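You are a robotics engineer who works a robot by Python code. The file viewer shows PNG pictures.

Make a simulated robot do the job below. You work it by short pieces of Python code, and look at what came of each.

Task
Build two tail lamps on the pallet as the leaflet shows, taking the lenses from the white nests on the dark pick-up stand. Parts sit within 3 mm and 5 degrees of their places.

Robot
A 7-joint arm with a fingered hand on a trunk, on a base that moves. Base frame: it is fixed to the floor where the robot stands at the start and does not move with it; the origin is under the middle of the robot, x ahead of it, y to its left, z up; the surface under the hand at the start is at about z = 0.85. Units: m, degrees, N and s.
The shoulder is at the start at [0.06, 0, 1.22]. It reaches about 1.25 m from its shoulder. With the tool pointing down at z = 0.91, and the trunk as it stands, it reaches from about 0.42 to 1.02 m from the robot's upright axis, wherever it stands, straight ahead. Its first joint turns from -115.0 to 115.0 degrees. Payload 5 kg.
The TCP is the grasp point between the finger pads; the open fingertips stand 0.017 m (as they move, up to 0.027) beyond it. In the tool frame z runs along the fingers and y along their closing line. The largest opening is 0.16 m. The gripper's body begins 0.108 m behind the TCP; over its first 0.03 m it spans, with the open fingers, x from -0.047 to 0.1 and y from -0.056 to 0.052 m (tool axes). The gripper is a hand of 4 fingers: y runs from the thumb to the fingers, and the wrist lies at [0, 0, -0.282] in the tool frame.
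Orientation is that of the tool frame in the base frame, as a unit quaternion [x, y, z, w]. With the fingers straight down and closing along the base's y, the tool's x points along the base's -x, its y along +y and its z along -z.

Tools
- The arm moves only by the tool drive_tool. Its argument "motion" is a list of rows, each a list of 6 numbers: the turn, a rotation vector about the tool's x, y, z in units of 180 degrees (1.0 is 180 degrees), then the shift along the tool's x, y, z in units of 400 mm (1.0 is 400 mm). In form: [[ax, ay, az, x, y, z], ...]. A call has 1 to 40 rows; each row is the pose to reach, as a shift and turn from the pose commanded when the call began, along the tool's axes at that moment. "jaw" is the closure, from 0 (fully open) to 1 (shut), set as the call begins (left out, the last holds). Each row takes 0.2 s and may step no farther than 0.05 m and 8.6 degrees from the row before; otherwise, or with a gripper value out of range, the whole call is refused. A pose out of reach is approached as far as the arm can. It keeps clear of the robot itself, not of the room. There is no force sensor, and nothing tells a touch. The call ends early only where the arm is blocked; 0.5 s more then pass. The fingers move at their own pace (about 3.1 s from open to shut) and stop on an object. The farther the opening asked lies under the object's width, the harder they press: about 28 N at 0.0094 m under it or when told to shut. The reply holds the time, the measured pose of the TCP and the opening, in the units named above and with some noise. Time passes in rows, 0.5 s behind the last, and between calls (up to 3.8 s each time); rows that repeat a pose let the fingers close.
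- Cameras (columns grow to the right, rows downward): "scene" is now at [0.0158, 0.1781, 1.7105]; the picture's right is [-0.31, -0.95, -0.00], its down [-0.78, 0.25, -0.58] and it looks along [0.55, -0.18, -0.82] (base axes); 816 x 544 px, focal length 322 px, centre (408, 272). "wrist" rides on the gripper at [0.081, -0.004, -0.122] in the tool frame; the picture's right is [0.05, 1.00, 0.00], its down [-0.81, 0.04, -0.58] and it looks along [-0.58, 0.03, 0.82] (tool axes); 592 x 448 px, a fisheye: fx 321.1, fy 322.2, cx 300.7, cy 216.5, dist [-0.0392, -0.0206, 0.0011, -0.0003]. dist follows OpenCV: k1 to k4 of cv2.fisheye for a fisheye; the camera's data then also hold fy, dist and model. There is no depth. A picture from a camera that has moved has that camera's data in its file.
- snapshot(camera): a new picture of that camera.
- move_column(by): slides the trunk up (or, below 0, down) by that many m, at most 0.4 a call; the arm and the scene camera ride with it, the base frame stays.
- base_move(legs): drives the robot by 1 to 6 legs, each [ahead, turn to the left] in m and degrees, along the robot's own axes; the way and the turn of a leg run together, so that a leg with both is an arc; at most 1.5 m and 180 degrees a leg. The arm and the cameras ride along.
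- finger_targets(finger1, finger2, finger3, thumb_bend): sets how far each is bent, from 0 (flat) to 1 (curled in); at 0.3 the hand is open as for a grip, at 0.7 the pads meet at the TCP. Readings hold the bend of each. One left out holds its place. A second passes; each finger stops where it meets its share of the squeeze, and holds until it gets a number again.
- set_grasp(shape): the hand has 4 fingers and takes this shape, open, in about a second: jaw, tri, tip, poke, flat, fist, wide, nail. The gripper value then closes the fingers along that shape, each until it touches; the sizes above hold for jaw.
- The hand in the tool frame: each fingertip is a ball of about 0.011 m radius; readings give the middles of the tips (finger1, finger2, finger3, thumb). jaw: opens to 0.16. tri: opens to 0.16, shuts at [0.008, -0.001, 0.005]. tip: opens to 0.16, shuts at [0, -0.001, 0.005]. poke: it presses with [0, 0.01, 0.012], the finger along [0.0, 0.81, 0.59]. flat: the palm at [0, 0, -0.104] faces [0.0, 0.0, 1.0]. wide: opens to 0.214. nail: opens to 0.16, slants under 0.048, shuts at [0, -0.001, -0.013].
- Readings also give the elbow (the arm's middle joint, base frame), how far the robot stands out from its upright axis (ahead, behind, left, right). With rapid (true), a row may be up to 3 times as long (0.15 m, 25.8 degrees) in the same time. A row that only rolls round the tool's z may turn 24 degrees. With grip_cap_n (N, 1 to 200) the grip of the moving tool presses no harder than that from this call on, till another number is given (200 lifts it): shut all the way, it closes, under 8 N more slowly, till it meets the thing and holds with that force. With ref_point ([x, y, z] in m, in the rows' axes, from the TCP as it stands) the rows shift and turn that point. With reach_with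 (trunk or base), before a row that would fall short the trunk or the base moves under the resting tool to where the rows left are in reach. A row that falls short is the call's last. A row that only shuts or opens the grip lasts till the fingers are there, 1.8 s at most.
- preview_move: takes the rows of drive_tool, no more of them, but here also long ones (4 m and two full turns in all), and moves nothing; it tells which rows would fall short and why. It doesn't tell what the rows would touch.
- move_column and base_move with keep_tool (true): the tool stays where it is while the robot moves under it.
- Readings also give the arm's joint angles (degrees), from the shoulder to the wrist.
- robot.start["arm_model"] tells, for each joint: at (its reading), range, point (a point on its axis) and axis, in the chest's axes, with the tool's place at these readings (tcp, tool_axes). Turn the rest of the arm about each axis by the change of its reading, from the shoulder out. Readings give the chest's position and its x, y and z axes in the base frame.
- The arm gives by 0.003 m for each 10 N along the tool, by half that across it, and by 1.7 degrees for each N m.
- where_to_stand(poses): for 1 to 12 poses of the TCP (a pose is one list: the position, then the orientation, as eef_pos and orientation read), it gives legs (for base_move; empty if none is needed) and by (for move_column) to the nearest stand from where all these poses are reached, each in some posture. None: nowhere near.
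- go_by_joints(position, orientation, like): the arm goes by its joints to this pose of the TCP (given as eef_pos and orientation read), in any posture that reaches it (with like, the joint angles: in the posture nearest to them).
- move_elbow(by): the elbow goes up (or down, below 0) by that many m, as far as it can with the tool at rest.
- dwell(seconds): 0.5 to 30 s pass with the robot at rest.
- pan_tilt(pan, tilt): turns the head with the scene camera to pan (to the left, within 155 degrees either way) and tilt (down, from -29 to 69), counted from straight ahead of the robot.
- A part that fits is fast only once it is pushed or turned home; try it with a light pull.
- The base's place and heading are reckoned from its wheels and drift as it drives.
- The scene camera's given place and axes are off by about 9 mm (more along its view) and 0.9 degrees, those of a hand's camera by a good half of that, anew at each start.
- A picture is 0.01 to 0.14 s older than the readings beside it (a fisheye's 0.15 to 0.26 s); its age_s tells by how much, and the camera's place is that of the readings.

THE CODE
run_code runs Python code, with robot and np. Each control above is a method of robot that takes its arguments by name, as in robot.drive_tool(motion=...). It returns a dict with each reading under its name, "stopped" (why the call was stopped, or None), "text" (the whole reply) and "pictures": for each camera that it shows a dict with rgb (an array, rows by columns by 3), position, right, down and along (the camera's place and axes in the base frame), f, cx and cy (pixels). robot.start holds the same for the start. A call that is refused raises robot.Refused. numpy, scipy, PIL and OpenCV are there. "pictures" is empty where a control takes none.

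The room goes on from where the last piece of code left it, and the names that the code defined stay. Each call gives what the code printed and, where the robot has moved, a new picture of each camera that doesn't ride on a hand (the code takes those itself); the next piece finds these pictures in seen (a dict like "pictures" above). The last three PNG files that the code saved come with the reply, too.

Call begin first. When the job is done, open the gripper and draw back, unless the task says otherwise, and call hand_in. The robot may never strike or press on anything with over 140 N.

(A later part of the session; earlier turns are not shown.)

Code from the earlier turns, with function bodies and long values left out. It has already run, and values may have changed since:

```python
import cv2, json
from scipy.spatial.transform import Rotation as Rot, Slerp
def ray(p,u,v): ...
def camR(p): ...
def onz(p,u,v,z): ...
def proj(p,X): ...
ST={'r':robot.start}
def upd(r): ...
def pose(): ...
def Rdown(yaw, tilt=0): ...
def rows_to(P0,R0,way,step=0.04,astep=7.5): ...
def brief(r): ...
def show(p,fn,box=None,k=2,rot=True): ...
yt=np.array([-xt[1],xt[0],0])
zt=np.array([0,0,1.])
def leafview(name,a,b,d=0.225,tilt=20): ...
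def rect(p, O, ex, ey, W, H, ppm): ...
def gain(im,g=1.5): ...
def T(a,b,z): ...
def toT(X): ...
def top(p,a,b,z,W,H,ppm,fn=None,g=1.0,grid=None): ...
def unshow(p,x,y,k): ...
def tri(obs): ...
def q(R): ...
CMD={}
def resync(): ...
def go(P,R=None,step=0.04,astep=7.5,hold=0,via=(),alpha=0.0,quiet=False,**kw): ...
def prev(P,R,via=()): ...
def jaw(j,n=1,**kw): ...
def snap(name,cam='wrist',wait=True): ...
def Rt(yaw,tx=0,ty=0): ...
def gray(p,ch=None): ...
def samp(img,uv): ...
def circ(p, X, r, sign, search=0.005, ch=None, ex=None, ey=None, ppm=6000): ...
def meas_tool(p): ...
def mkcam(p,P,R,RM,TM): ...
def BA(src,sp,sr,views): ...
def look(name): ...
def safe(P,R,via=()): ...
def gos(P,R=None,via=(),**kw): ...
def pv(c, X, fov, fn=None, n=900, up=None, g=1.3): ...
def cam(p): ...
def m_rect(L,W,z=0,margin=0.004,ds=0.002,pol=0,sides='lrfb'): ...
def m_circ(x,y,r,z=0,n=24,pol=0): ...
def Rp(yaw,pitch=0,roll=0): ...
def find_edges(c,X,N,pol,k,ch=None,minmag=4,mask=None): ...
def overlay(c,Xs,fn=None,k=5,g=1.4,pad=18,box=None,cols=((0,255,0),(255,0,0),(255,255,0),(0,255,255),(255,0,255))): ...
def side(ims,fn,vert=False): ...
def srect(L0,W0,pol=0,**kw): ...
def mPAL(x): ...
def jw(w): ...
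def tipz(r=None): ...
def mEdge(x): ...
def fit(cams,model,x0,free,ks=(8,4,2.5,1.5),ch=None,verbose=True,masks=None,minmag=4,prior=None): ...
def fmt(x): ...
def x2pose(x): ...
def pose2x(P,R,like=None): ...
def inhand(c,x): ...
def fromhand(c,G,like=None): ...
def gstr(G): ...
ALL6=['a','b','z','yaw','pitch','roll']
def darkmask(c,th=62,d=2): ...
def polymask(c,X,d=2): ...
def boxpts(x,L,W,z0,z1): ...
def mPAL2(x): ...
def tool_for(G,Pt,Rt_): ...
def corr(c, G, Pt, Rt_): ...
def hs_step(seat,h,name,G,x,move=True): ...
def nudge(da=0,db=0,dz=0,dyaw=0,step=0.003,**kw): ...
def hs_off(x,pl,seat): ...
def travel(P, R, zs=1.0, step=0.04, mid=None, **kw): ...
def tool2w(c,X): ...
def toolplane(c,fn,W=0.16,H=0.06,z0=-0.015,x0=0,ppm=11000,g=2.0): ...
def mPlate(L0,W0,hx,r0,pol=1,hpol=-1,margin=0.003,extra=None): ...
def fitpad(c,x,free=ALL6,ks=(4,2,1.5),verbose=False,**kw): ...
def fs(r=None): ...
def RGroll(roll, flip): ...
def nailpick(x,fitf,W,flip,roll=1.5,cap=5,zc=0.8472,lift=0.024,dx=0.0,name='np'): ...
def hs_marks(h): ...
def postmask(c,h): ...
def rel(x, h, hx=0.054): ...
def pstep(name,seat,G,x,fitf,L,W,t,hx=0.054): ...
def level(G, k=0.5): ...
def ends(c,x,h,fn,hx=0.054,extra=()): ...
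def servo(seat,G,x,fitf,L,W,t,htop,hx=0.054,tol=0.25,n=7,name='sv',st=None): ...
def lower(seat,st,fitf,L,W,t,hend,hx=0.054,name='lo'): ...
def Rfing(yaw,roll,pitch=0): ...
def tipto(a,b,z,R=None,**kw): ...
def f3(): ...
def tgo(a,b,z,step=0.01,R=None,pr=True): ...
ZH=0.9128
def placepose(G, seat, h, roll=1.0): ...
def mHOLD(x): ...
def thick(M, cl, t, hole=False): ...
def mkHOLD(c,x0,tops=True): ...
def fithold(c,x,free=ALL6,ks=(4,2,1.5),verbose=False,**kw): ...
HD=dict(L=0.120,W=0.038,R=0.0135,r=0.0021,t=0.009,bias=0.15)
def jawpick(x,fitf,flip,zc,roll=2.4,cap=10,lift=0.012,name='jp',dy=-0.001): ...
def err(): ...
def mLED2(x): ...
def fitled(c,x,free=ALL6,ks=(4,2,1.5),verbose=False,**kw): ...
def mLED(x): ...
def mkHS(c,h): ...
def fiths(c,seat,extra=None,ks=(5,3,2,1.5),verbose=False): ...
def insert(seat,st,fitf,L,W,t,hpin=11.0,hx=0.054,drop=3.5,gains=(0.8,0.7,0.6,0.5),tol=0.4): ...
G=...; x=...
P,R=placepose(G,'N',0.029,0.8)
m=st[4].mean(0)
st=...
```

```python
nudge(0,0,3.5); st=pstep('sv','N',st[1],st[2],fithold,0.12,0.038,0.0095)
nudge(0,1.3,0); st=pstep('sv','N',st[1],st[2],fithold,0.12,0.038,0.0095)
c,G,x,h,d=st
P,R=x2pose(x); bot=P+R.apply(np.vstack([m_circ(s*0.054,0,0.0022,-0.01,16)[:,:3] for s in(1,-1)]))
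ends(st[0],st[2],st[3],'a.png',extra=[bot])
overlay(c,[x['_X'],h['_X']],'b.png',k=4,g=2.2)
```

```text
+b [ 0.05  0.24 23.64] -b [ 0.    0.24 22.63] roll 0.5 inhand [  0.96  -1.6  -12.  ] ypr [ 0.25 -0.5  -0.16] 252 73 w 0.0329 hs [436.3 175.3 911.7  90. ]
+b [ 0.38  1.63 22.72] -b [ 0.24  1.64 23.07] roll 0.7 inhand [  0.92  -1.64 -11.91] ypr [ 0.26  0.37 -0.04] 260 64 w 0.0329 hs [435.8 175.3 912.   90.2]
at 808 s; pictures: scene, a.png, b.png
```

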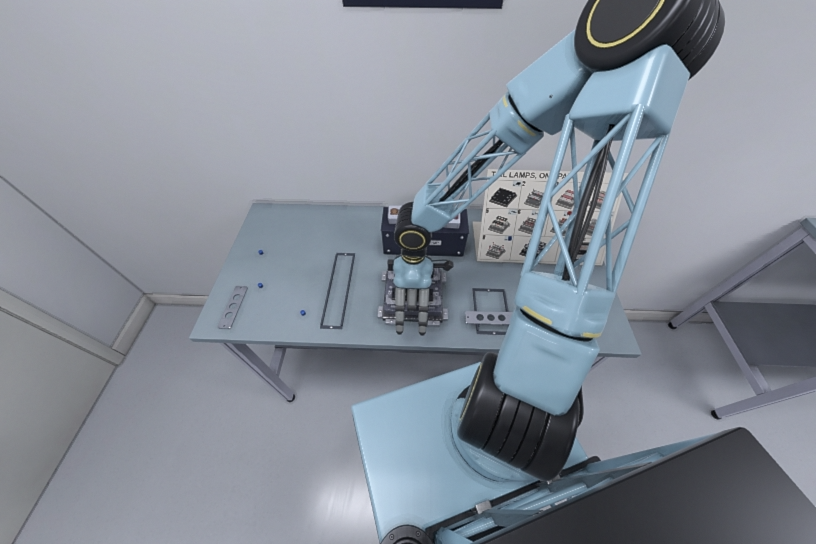

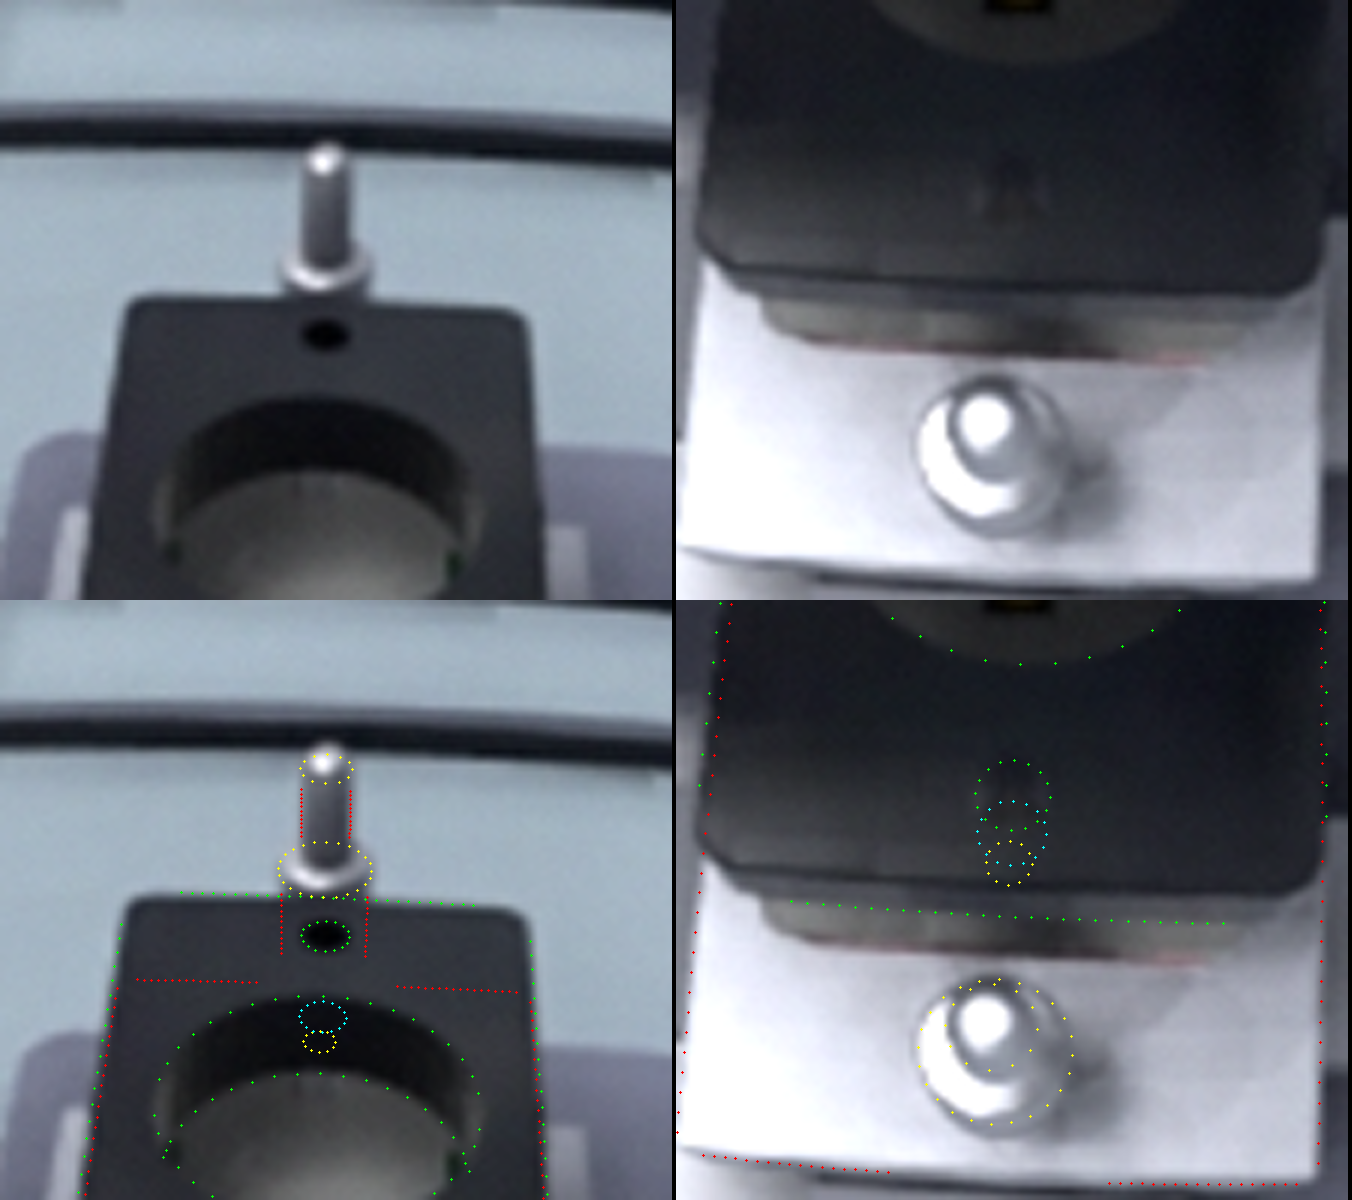

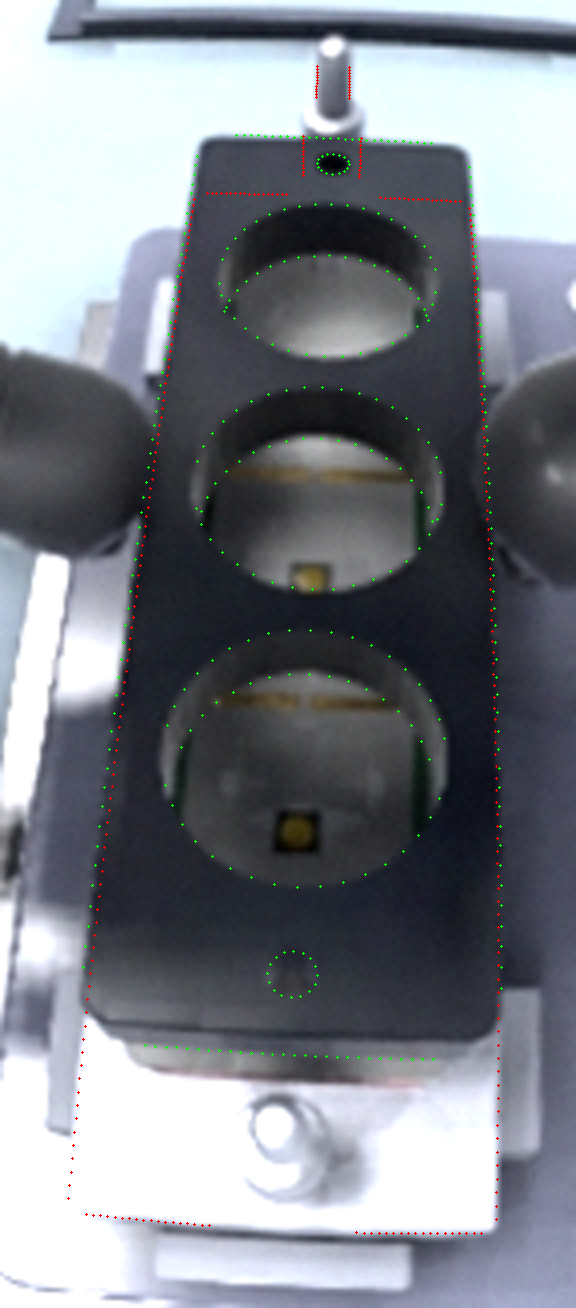

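```python
def crop(c,box,k=5,g=1.8): return np.ascontiguousarray(cv2.resize(gain(c['rgb'][box[1]:box[3],box[0]:box[2]],g),None,fx=k,fy=k,interpolation=cv2.INTER_CUBIC)[::-1,::-1])
u=proj(st[0],st[2]['_X']); box=(int(u[:,0].min())-8,max(0,int(u[:,1].min())-50),int(u[:,0].max())+8,int(u[:,1].max())+40)
ims=[crop(st[0],box,3,2.2)]
nudge(-0.25,-1.2,0); st=pstep('k1s0','N',st[1],st[2],fithold,0.12,0.038,0.0095); ims.append(crop(st[0],box,3,2.2))
for i in (1,2):
    m=st[4].mean(0); nudge(-0.5*m[0],-0.5*(m[1]-0.2),-1.5); st=pstep('k1s%d'%i,'N',st[1],st[2],fithold,0.12,0.038,0.0095); ims.append(crop(st[0],box,3,2.2))
side(ims,'a.png');
```

```text
+b [-0.15 -0.5  22.45] -b [-0.72 -0.5  22.06] roll 0.9 inhand [  2.04  -1.8  -11.54] ypr [ 0.01 -0.13  0.23] 247 70 w 0.0328 hs [436.3 174.6 911.6  90.2]
+b [ 0.81 -0.4  21.73] -b [-0.5  -0.4  21.99] roll 1.5 inhand [  2.    -1.49 -11.7 ] ypr [-0.33  0.27  0.78] 244 74 w 0.0328 hs [436.3 175.2 911.2  90.2]
+b [ 0.89 -0.41 21.41] -b [-0.23 -0.41 20.72] roll 1.8 inhand [  2.5   -1.75 -11.95] ypr [-0.2  -0.25  1.15] 251 77 w 0.0329 hs [436.2 175.2 910.6  90.2]
at 811 s; pictures: scene, a.png
```

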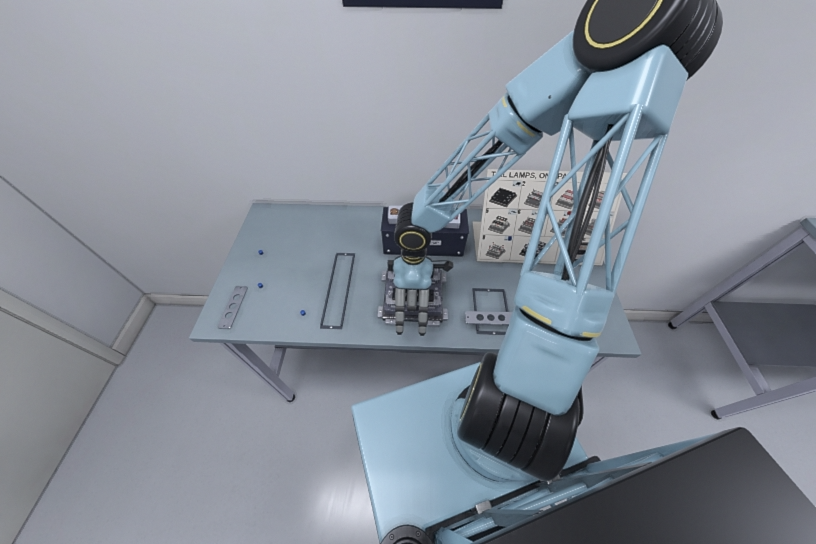

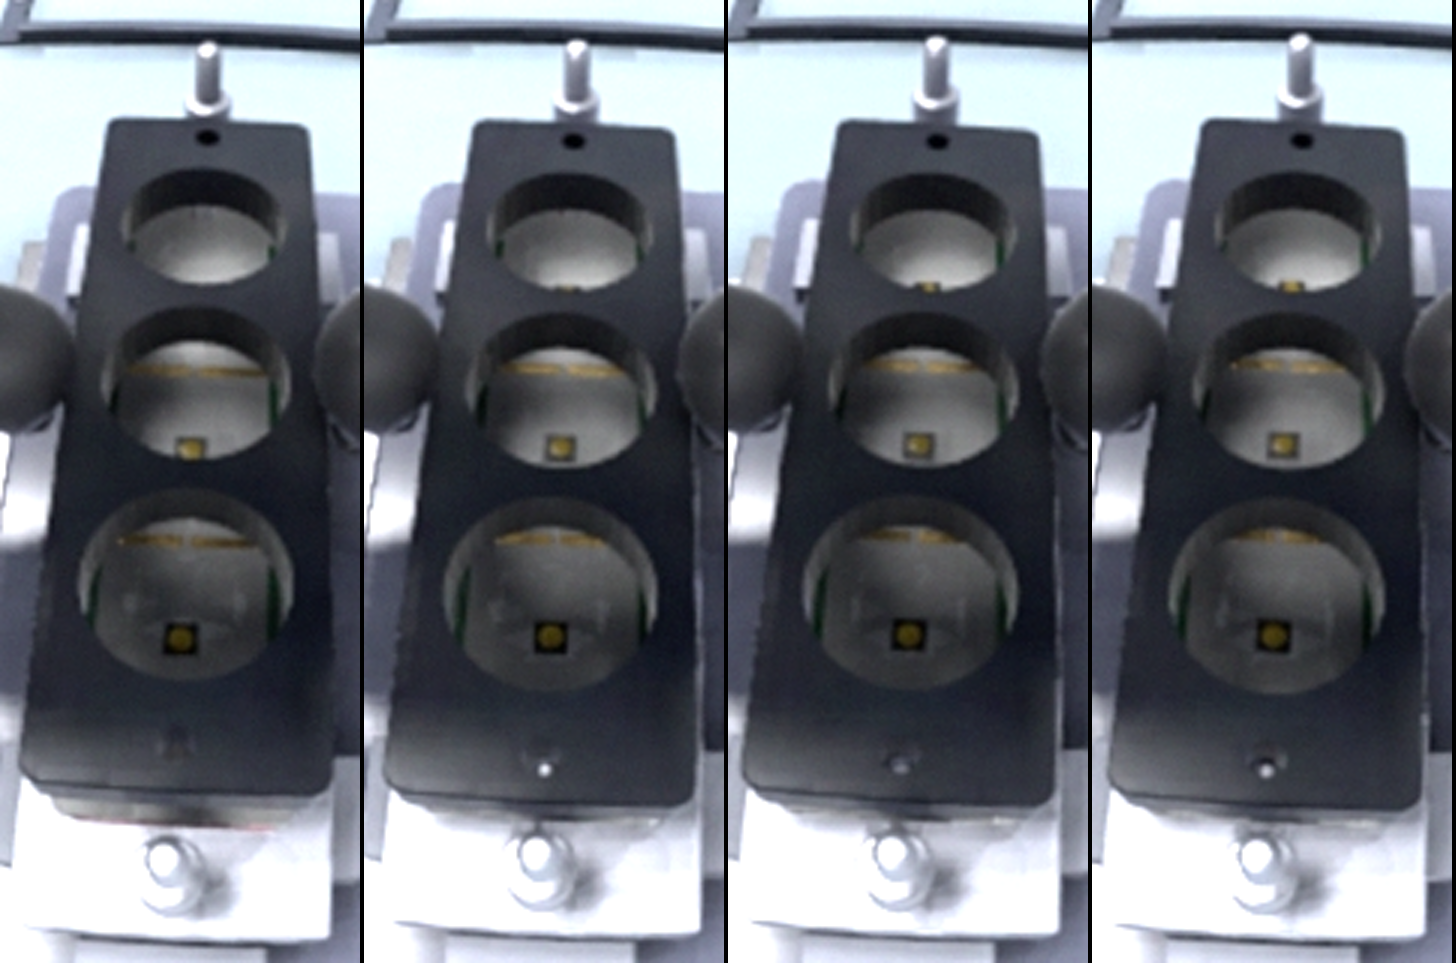

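```python
print(err()); ims=[crop(st[0],box,3,2.2)]
nudge(-0.3,0,0,0.3); st=pstep('k1s3','N',st[1],st[2],fithold,0.12,0.038,0.0095); ims.append(crop(st[0],box,3,2.2)); print(err())
nudge(0,0,-2); st=pstep('k1s4','N',st[1],st[2],fithold,0.12,0.038,0.0095); ims.append(crop(st[0],box,3,2.2)); print(err())
side(ims,'a.png');
```

```text
[ 1.1 -0.3  1. ]
+b [ 0.42 -0.51 21.7 ] -b [-0.42 -0.5  20.7 ] roll 1.5 inhand [  2.39  -2.09 -12.14] ypr [-0.56 -0.23  0.85] 256 72 w 0.0329 hs [436.3 175.8 910.8  90.2]
[-0.3  0.2  1.6]
+b [ 0.55 -0.57 21.18] -b [-0.17 -0.57 19.92] roll 2.9 inhand [  2.54  -2.09 -13.19] ypr [-0.55 -0.52  2.12] 249 72 w 0.0338 hs [435.8 175.2 910.9  90. ]
[-1.1  0.7  1.5]
at 813 s; pictures: scene, a.png
```

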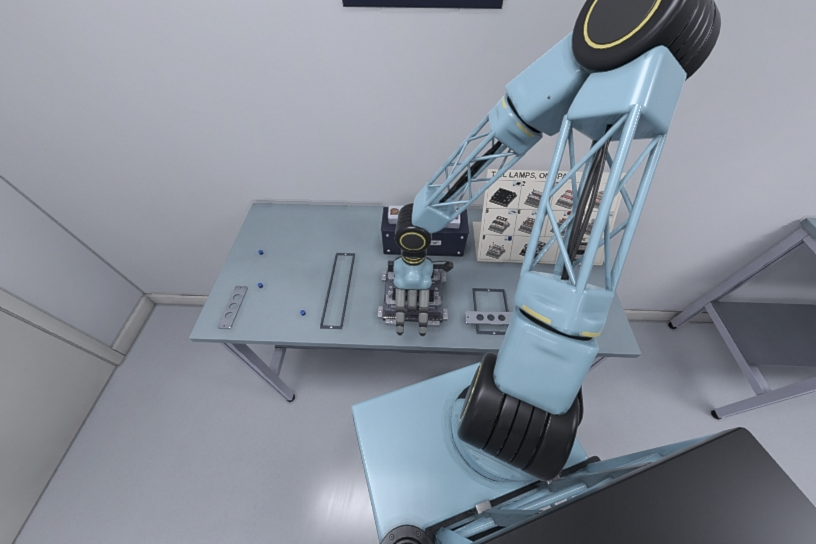

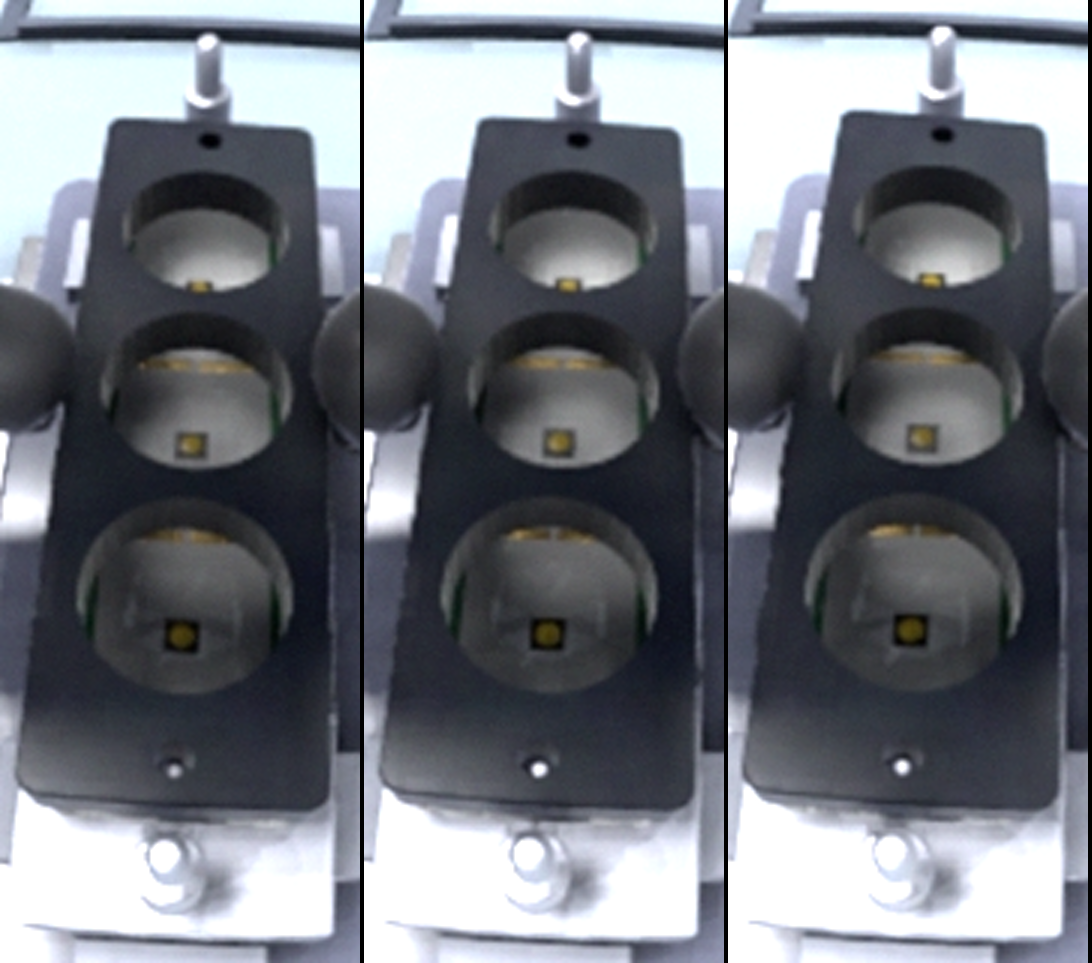

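```python
def botrel(st,t,hx=0.054):
    c,G,x,h,d=st; P,R=x2pose(x); xb=pose2x(P+R.apply([0,0,-t]),R,x); return rel(xb,h,hx)
nudge(0,0,5.5); st=pstep('k1s5','N',st[1],st[2],fithold,0.12,0.038,0.0095); print(botrel(st,0.01).round(2))
for i in range(3):
    d=botrel(st,0.01); m=d.mean(0); dy=np.degrees((d[0,0]-d[1,0])/108)
    if np.abs(d[:,0]).max()<0.3 and abs(m[1]-0.1)<0.3: break
    nudge(-0.8*m[0],-0.8*(m[1]-0.1),0.6*(14-m[2]),0.8*dy); st=pstep('k1s5','N',st[1],st[2],fithold,0.12,0.038,0.0095); print(botrel(st,0.01).round(2))
ims=[crop(st[0],box,3,2.2)]
d=botrel(st,0.01); m=d.mean(0)
nudge(-0.5*m[0],-0.5*(m[1]-0.1),8.0-m[2],step=0.002); st=pstep('k1s6','N',st[1],st[2],fithold,0.12,0.038,0.0095); ims.append(crop(st[0],box,3,2.2)); print(err(),botrel(st,0.01).round(2))
side(ims,'a.png');
```

```text
+b [ 1.55 -0.43 20.95] -b [ 0.85 -0.42 19.61] roll 8.4 inhand [ 3.26 -3.29 -8.42] ypr [-0.55 -0.59  7.75] 242 73 w 0.0305 hs [435.9 174.9 911.   90.1]
[[ 0.09 -0.3  11.05]
 [-0.61 -0.29  9.71]]
+b [ 1.41 -0.95 23.65] -b [ 0.93 -0.91 20.96] roll 8.8 inhand [ 3.73 -3.16 -8.91] ypr [-0.4  -1.31  8.06] 217 70 w 0.0304 hs [436.5 174.8 912.   90.1]
[[-0.11 -0.7  13.77]
 [-0.6  -0.66 11.08]]
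+b [ 1.2  -0.52 24.72] -b [ 1.44 -0.48 21.68] roll 8.7 inhand [ 3.37 -3.13 -8.54] ypr [-0.48 -1.47  7.98] 220 70 w 0.0304 hs [435.8 173.2 910.9  90.2]
[[-0.31 -0.25 14.84]
 [-0.08 -0.21 11.8 ]]
+b [ 1.19 -0.48 24.68] -b [ 1.41 -0.44 21.6 ] roll 8.6 inhand [ 3.32 -3.11 -8.49] ypr [-0.49 -1.49  7.9 ] 223 68 w 0.0304 hs [435.8 173.2 910.9  90.2]
[[-0.31 -0.21 14.79]
 [-0.1  -0.16 11.72]]
+b [ 2.56 -0.32 20.43] -b [ 2.12 -0.32 20.9 ] roll 10.9 inhand [  3.83  -3.21 -10.54] ypr [-0.88  0.38 10.18] 238 72 w 0.0314 hs [436.  174.9 911.4  90.2]
[ 1.  -1.1  1. ] [[ 0.66 -0.37 10.61]
 [ 0.22 -0.37 11.09]]
at 819 s; pictures: scene, a.png
```

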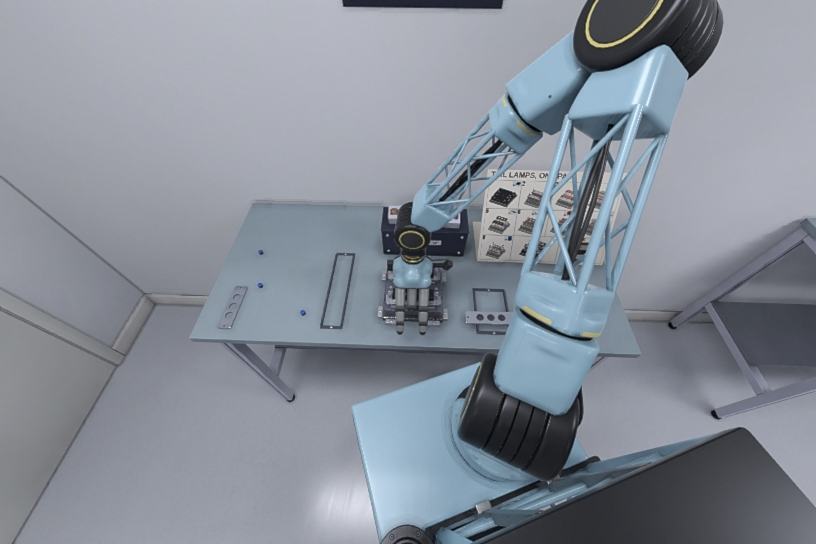

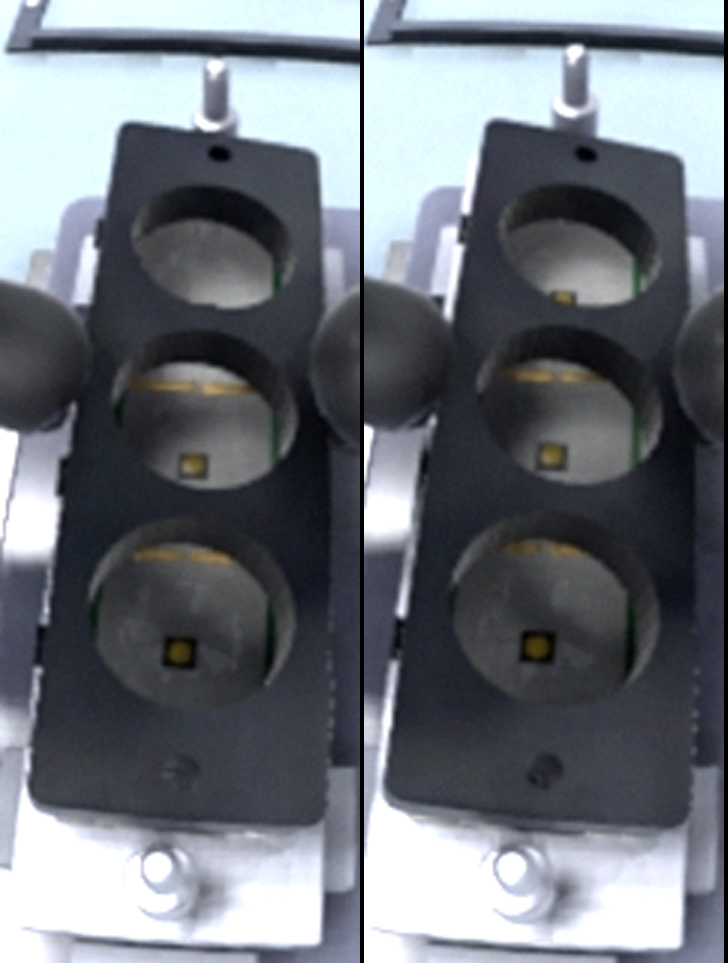

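```python
def rotabout(O,rv,**kw):
    dR=Rot.from_rotvec(np.radians(rv)); return go(O+dR.apply(CMD['P']-O),dR*CMD['R'],**kw)
O=T(0.4362,0.1745,ZH+0.0095); ims=[]
for i in range(2):
    rotabout(O,-5.2*yt,step=0.002,astep=2.0)
    st=pstep('k1s7','N',st[1],st[2],fithold,0.12,0.038,0.0095); ims.append(crop(st[0],box,3,2.2)); print(err(),botrel(st,0.01).round(2)); fs()
side(ims,'a.png');
```

```text
+b [ 1.580e+00 -2.000e-02  2.033e+01] -b [ 1.090e+00 -1.000e-02  1.957e+01] roll 6.0 inhand [  3.84  -3.31 -10.45] ypr [-0.77  0.13 10.44] 244 119 w 0.0316 hs [436.4 174.7 911.8  90.2]
[ 0.1 -0.3  1.7] [[ 0.54  0.05 10.39]
 [ 0.05  0.06  9.62]]
t 820.2 w 0.0316 [0.12, 0.69, 0.12, 0.51] yz [(114.5, -5.9), (23.9, -13.4), (113.2, -5.6), (-29.9, -14.2)]
+b [ 0.52  0.14 19.99] -b [ 0.16  0.15 18.92] roll 0.4 inhand [ 3.82 -3.47 -9.96] ypr [-0.71 -0.12  9.95] 242 117 w 0.0313 hs [436.3 175.1 911.8  90.2]
[-0.4 -0.3  1.9] [[0.44 0.24 9.99]
 [0.09 0.25 8.92]]
t 821.6 w 0.0313 [0.12, 0.69, 0.12, 0.5] yz [(114.5, -5.9), (24.4, -12.0), (113.2, -5.6), (-29.9, -14.2)]
at 822 s; pictures: scene, a.png
```

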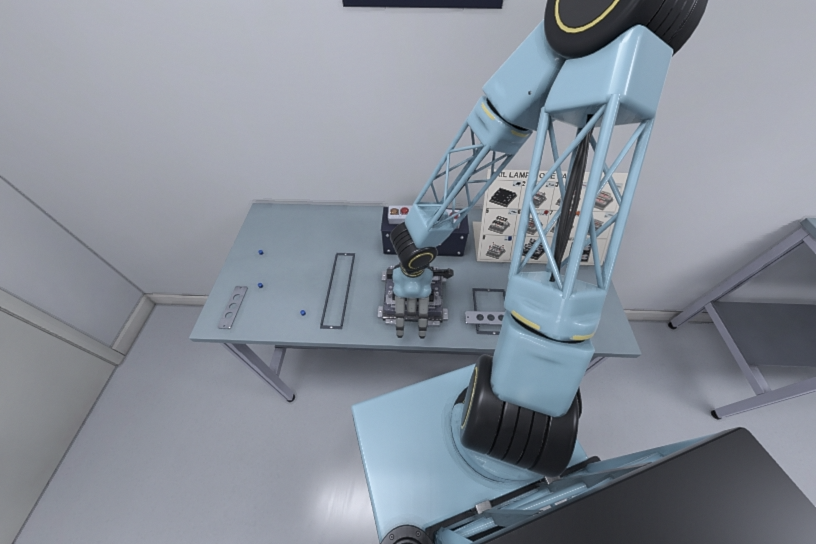

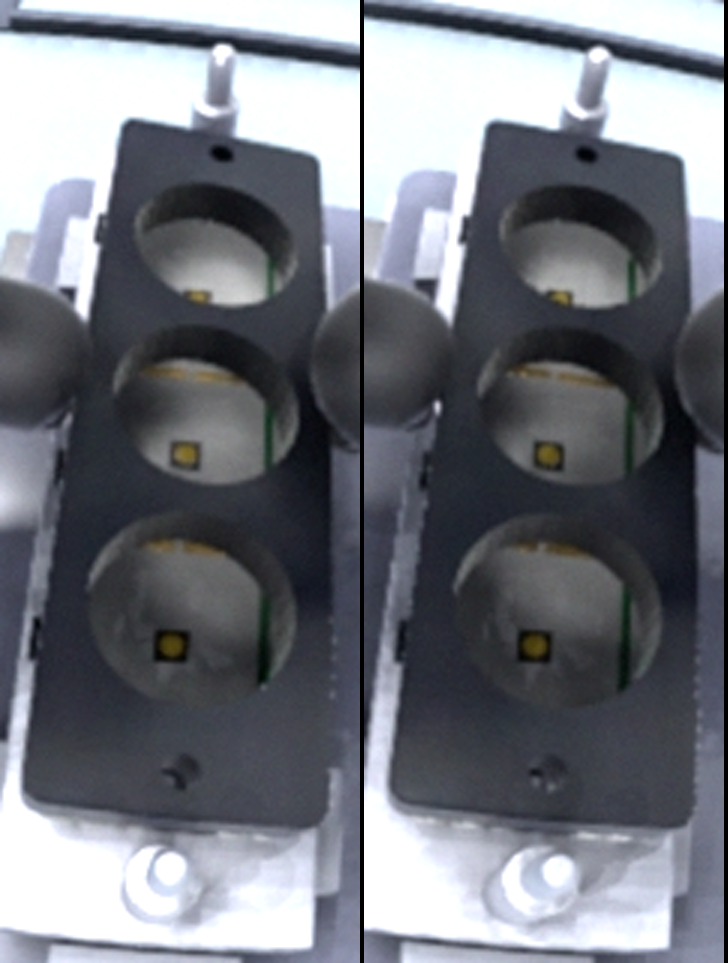

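```python
ims=[]
nudge(-0.2,0,-2.5,step=0.001)
st=pstep('k1s8','N',st[1],st[2],fithold,0.12,0.038,0.0095); ims.append(crop(st[0],box,3,2.2)); print(err(),botrel(st,0.01).round(2)); fs()
if st[4][:,2].mean()<18.2:
    nudge(0,0,-2.5,step=0.001)
    st=pstep('k1s9','N',st[1],st[2],fithold,0.12,0.038,0.0095); ims.append(crop(st[0],box,3,2.2)); print(err(),botrel(st,0.01).round(2)); fs()
side(ims,'a.png');
```

```text
+b [ 1.03  0.3  19.67] -b [ 1.01  0.31 18.46] roll 3.6 inhand [  3.72  -4.15 -10.68] ypr [-0.51 -0.2  13.14] 238 118 w 0.0314 hs [436.  174.1 912.9  90.1]
[-0.7 -0.7  1.6] [[0.4  0.41 9.69]
 [0.39 0.42 8.48]]
t 822.8 w 0.0314 [0.12, 0.69, 0.12, 0.5] yz [(114.5, -5.9), (24.1, -13.3), (113.2, -5.6), (-30.7, -14.4)]
at 823 s; pictures: scene, a.png
```

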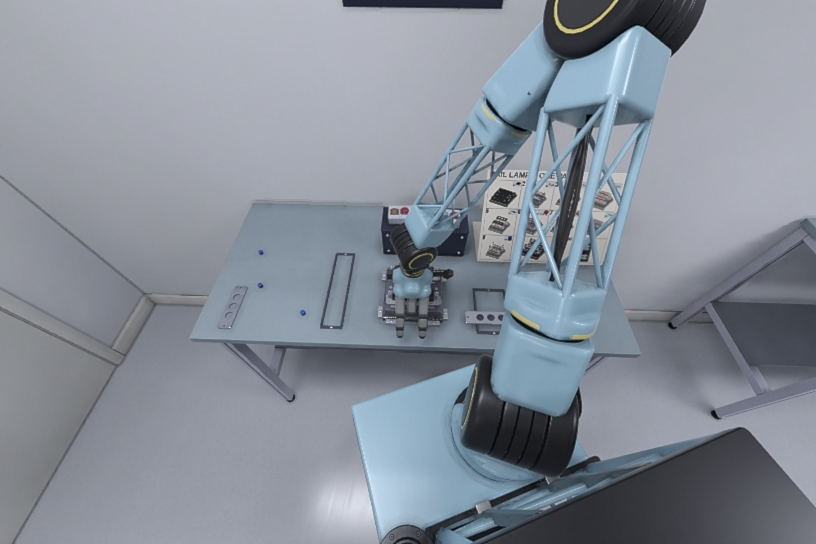

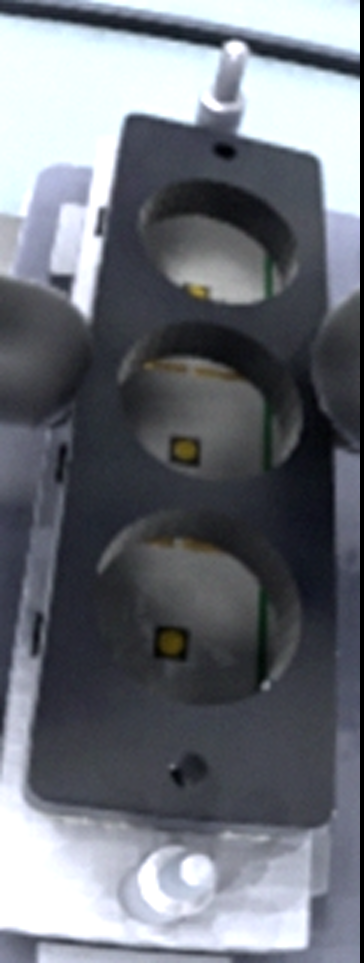

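```python
ims=[]
nudge(0,0,1.5,step=0.001)
xw=dict(st[2])
jaw(jw(0.038),3); fs()
c=look('k1o'); xw=fithold(c,xw,ALL6,ks=(6,3,2,1.5),verbose=True); h=fiths(c,'N',polymask(c,boxpts(xw,0.12,0.038,0,-0.0095),2)); print(rel(xw,h).round(2)); 
overlay(c,[xw['_X']],'a.png',k=3,g=2.2,pad=45)
```

```text
t 825.4 w 0.0377 [0.02, 0.65, 0.04, 0.5] yz [(123.6, -15.1), (29.2, -11.1), (120.9, -11.5), (-31.9, -13.3)]
pitch=-0.58 roll=4.06 bias=0.15 L=119.50 W=37.50 R=13.60 r=2.20 t=9.50 a=437.05 b=174.73 z=931.55 yaw=90.08 | inl 238/367 rms 0.28
[[ 1.07  0.28 19.54]
 [ 1.01  0.29 18.44]]
at 826 s; pictures: scene, a.png
```

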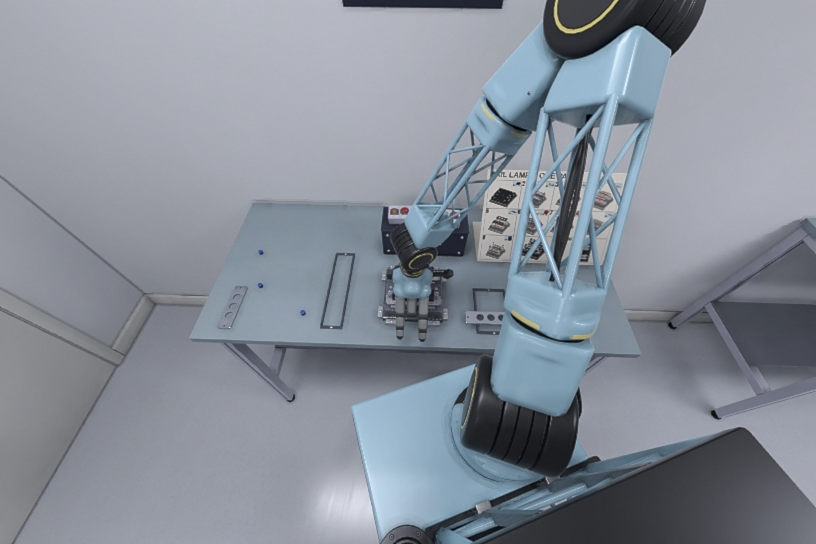

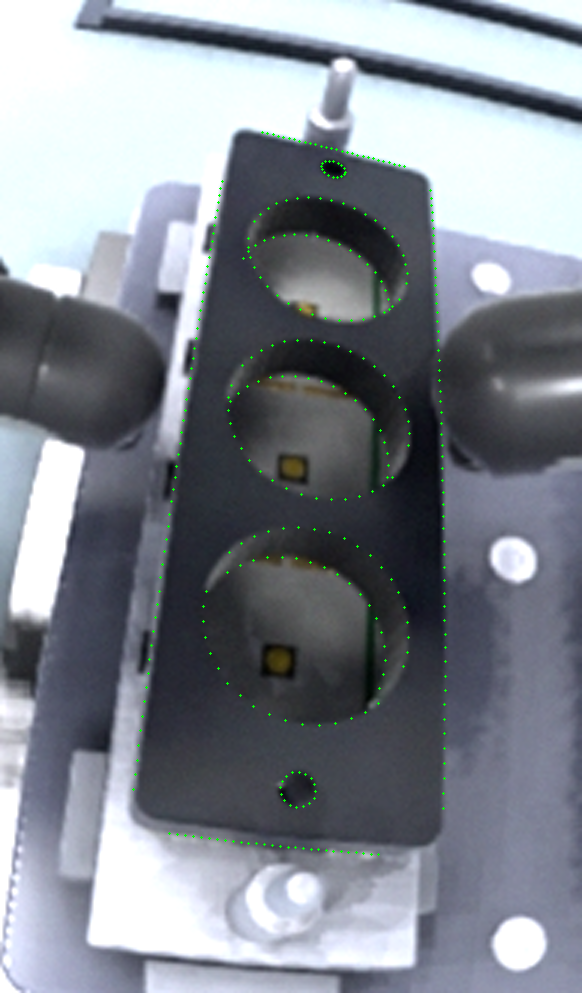

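```python
jaw(jw(0.047),2); go(CMD['P']+0.025*zt,step=0.005)
go(T(0.4362,0.1745,1.03),Rt(80),step=0.03); go(T(0.4362,0.1745,1.03),Rt(0))
upd(robot.set_grasp(shape='jaw')); jaw(jw(0.010),3,grip_cap_n=30); upd(robot.dwell(seconds=1)); fs()
go(T(0.4362,0.1755,0.975),Rt(0,2.5),step=0.02)
c=look('pr0'); xw=fithold(c,xw,ALL6,ks=(6,3,2,1.5),verbose=True)
tp=np.array([c['toolP']+c['toolR'].apply(f) for f in ST['r']['fingertips']]); print(np.array([toT(p) for p in tp]).round(4))
overlay(c,[xw['_X']],'a.png',k=3,g=2.0,pad=70)
```

```text
t 837.6 w 0.0096 [0.68, 0.67, 0.68, 0.68] yz [(15.0, 5.7), (15.0, 7.0), (15.4, 6.1), (-18.4, 4.1)]
pitch=-1.03 roll=4.72 bias=0.15 L=119.50 W=37.50 R=13.60 r=2.20 t=9.50 a=436.85 b=175.15 z=933.16 yaw=90.41 | inl 164/361 rms 0.27
[[0.406  0.1896 0.9685]
 [0.4357 0.1895 0.9671]
 [0.4655 0.19   0.9679]
 [0.4365 0.158  0.9722]]
at 839 s; pictures: scene, a.png
```

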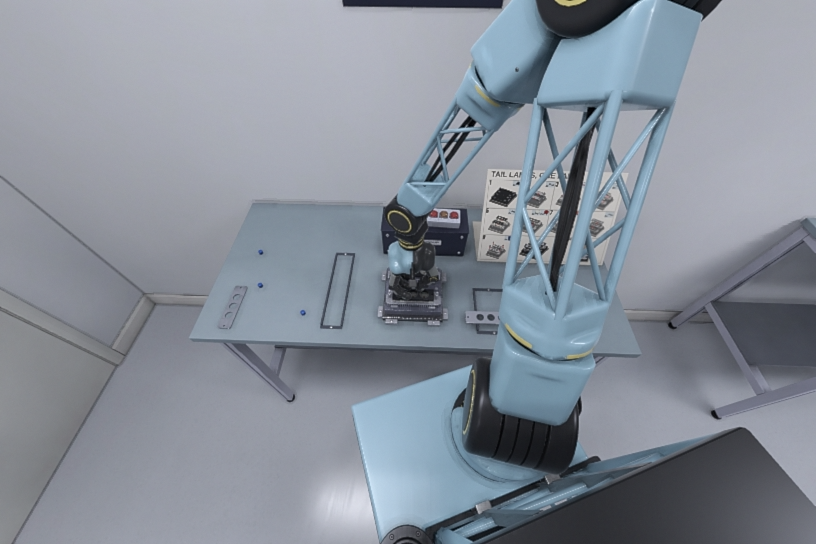

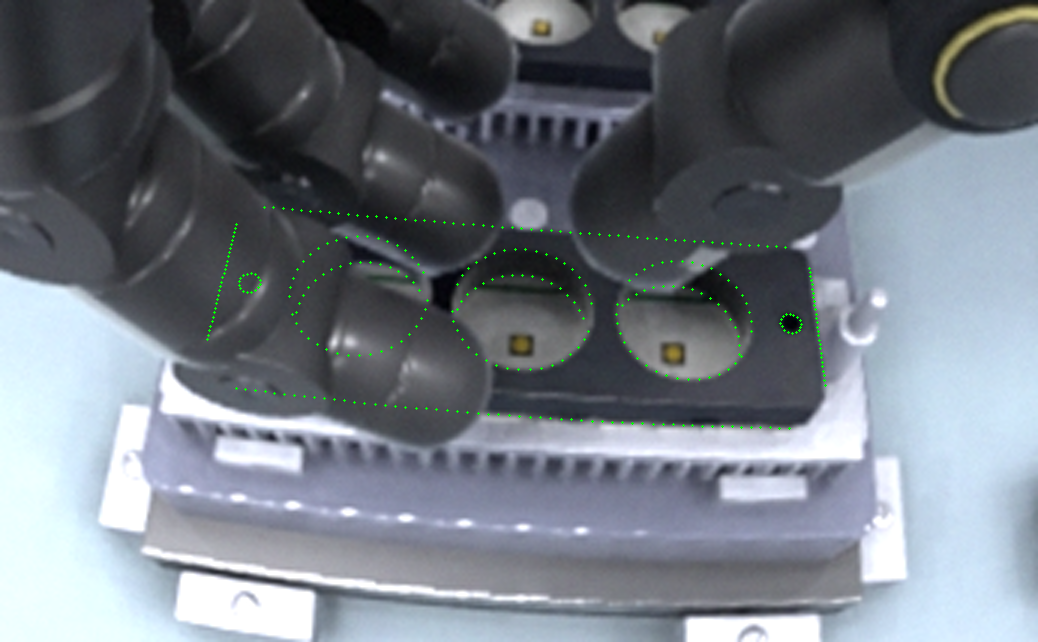

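```python
go(T(0.4364,0.1757,0.956),Rt(0,-2),step=0.008); ims=[]
for z in (0.951,0.948,0.945,0.942):
    go(T(0.4364,0.1757,z),step=0.001); c=look('pr1')
    xw=fithold(c,dict(xw,z=min(xw['z'],ST['r']['eef_pos'][2]-0.0185)),ALL6,ks=(6,3,2,1.5),verbose=True); print(z,err()); fs()
    ims.append(crop(c,(130,110,470,300),2.2,1.8))
    if err()[2]>7: break
side(ims,'a.png',True);
```

```text
pitch=-0.69 roll=4.75 bias=0.15 L=119.50 W=37.50 R=13.60 r=2.20 t=9.50 a=435.75 b=174.53 z=931.97 yaw=90.35 | inl 129/366 rms 0.25
0.951 [-0.2 -1.2  0.2]
t 841.9 w 0.0096 [0.68, 0.67, 0.68, 0.68] yz [(15.0, 5.7), (15.0, 7.0), (15.4, 6.1), (-16.7, 3.3)]
pitch=-0.61 roll=-0.04 bias=0.15 L=119.50 W=37.50 R=13.60 r=2.20 t=9.50 a=436.77 b=175.57 z=931.07 yaw=90.08 | inl 130/366 rms 0.24
0.948 [ 0.5 -1.   0.9]
t 843.2 w 0.0103 [0.68, 0.67, 0.68, 0.67] yz [(15.0, 5.7), (15.0, 7.0), (15.4, 6.1), (-16.7, 3.3)]
pitch=-1.60 roll=-0.36 bias=0.15 L=119.50 W=37.50 R=13.60 r=2.20 t=9.50 a=437.89 b=174.40 z=931.34 yaw=90.10 | inl 131/363 rms 0.23
0.945 [-0.7 -2.1  2.2]
t 844.6 w 0.0096 [0.68, 0.68, 0.68, 0.67] yz [(15.0, 5.7), (14.6, 6.4), (15.4, 6.1), (-16.7, 3.3)]
pitch=-2.76 roll=0.28 bias=0.15 L=119.50 W=37.50 R=13.60 r=2.20 t=9.50 a=436.14 b=173.20 z=928.97 yaw=90.19 | inl 136/363 rms 0.22
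0.942 [ 0.9 -1.1  3.1]
t 845.9 w 0.0103 [0.68, 0.68, 0.68, 0.67] yz [(15.0, 5.7), (14.6, 6.4), (15.4, 6.1), (-18.3, 4.2)]
at 846 s; pictures: scene, a.png
```

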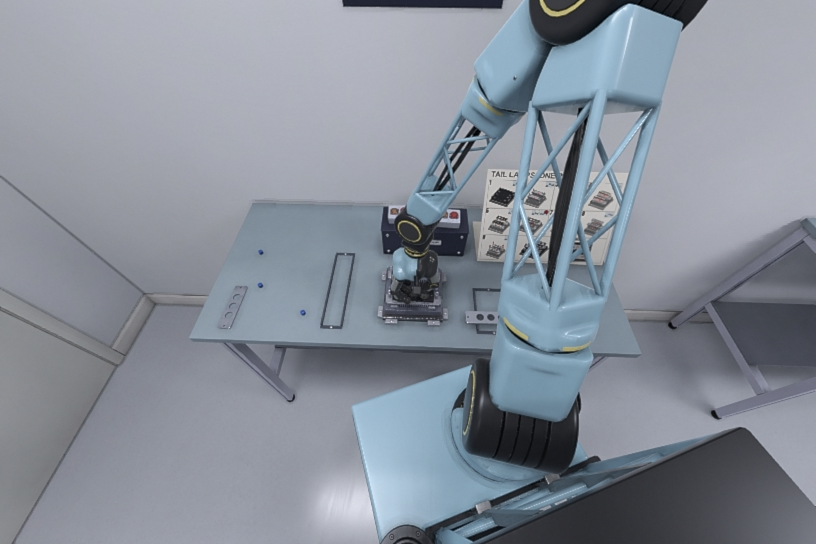

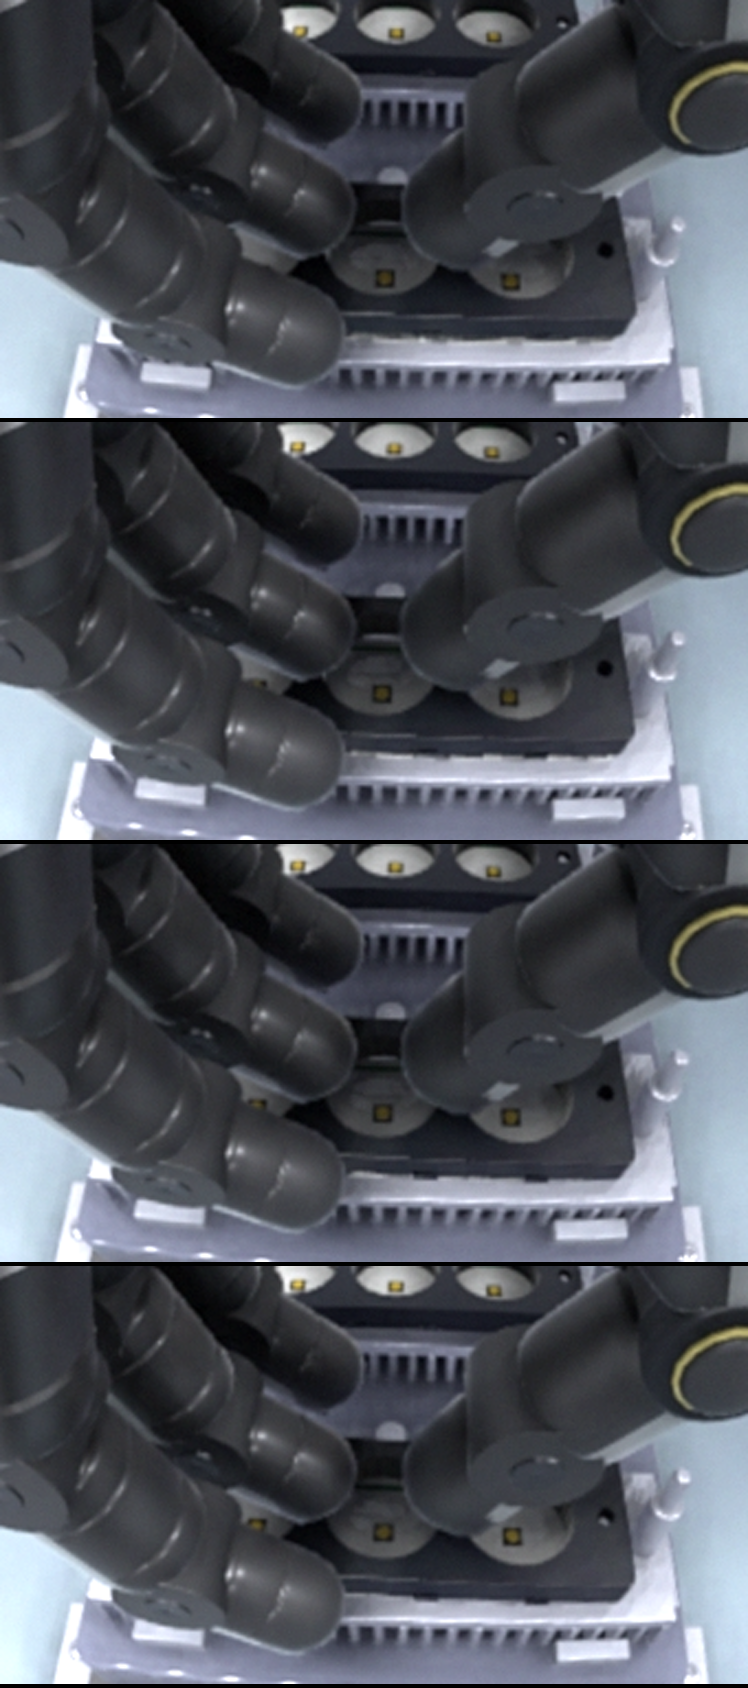

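```python
for z in (0.9395,0.937,0.935):
    go(T(0.4364,0.1757,z),step=0.001); upd(robot.dwell(seconds=0.5)); print(z,err(),ST['r']['eef_pos'][2]); fs()
    if err()[2]>6: break
go(T(0.4364,0.1757,0.955),step=0.003); go(T(0.4362,0.1745,1.0),step=0.02)
jaw(jw(0.07),1); go(T(0.4362,0.1745,1.0),Rt(90)); go(T(0.4362,0.1745,0.965),step=0.02)
c=look('k1r'); x=dict(HD,a=0.4362,b=0.1745,z=ZH+0.0135,yaw=90.1)
x=fithold(c,x,['a','b','z','yaw'],ks=(6,3,2,1.5)); x=fithold(c,x,ALL6,ks=(3,2,1.5),verbose=True)
h=fiths(c,'N',polymask(c,boxpts(x,0.12,0.038,0,-0.009),2),verbose=True); print(rel(x,h).round(2))
ends(c,x,h,'a.png'); show(c,'b.png')
```

```text
0.9395 [-1.2 -0.8  4.2] 0.9437
t 847.1 w 0.0102 [0.68, 0.67, 0.68, 0.67] yz [(15.0, 5.7), (16.0, 6.9), (15.4, 6.1), (-16.8, 4.0)]
0.937 [-0.8 -0.8  3.9] 0.9409
t 848.7 w 0.0102 [0.68, 0.67, 0.68, 0.67] yz [(15.0, 5.7), (15.3, 6.9), (15.4, 6.1), (-17.5, 4.4)]
0.935 [-0.1 -2.6  3.8] 0.9388
t 850.1 w 0.0105 [0.68, 0.69, 0.68, 0.67] yz [(15.0, 5.7), (14.5, 5.1), (15.4, 6.1), (-17.5, 4.4)]
pitch=0.48 roll=0.09 bias=0.15 L=119.50 W=37.50 R=13.60 r=2.20 t=9.50 a=436.14 b=173.03 z=926.83 yaw=90.07 | inl 278/358 rms 0.25
pitch=0.00 roll=0.00 bias=-0.15 a=435.82 b=173.26 z=912.85 yaw=90.06 | inl 140/318 rms 0.25
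[[ 0.32 -0.23 13.52]
 [ 0.32 -0.22 14.43]]
at 859 s; pictures: scene, a.png, b.png
```

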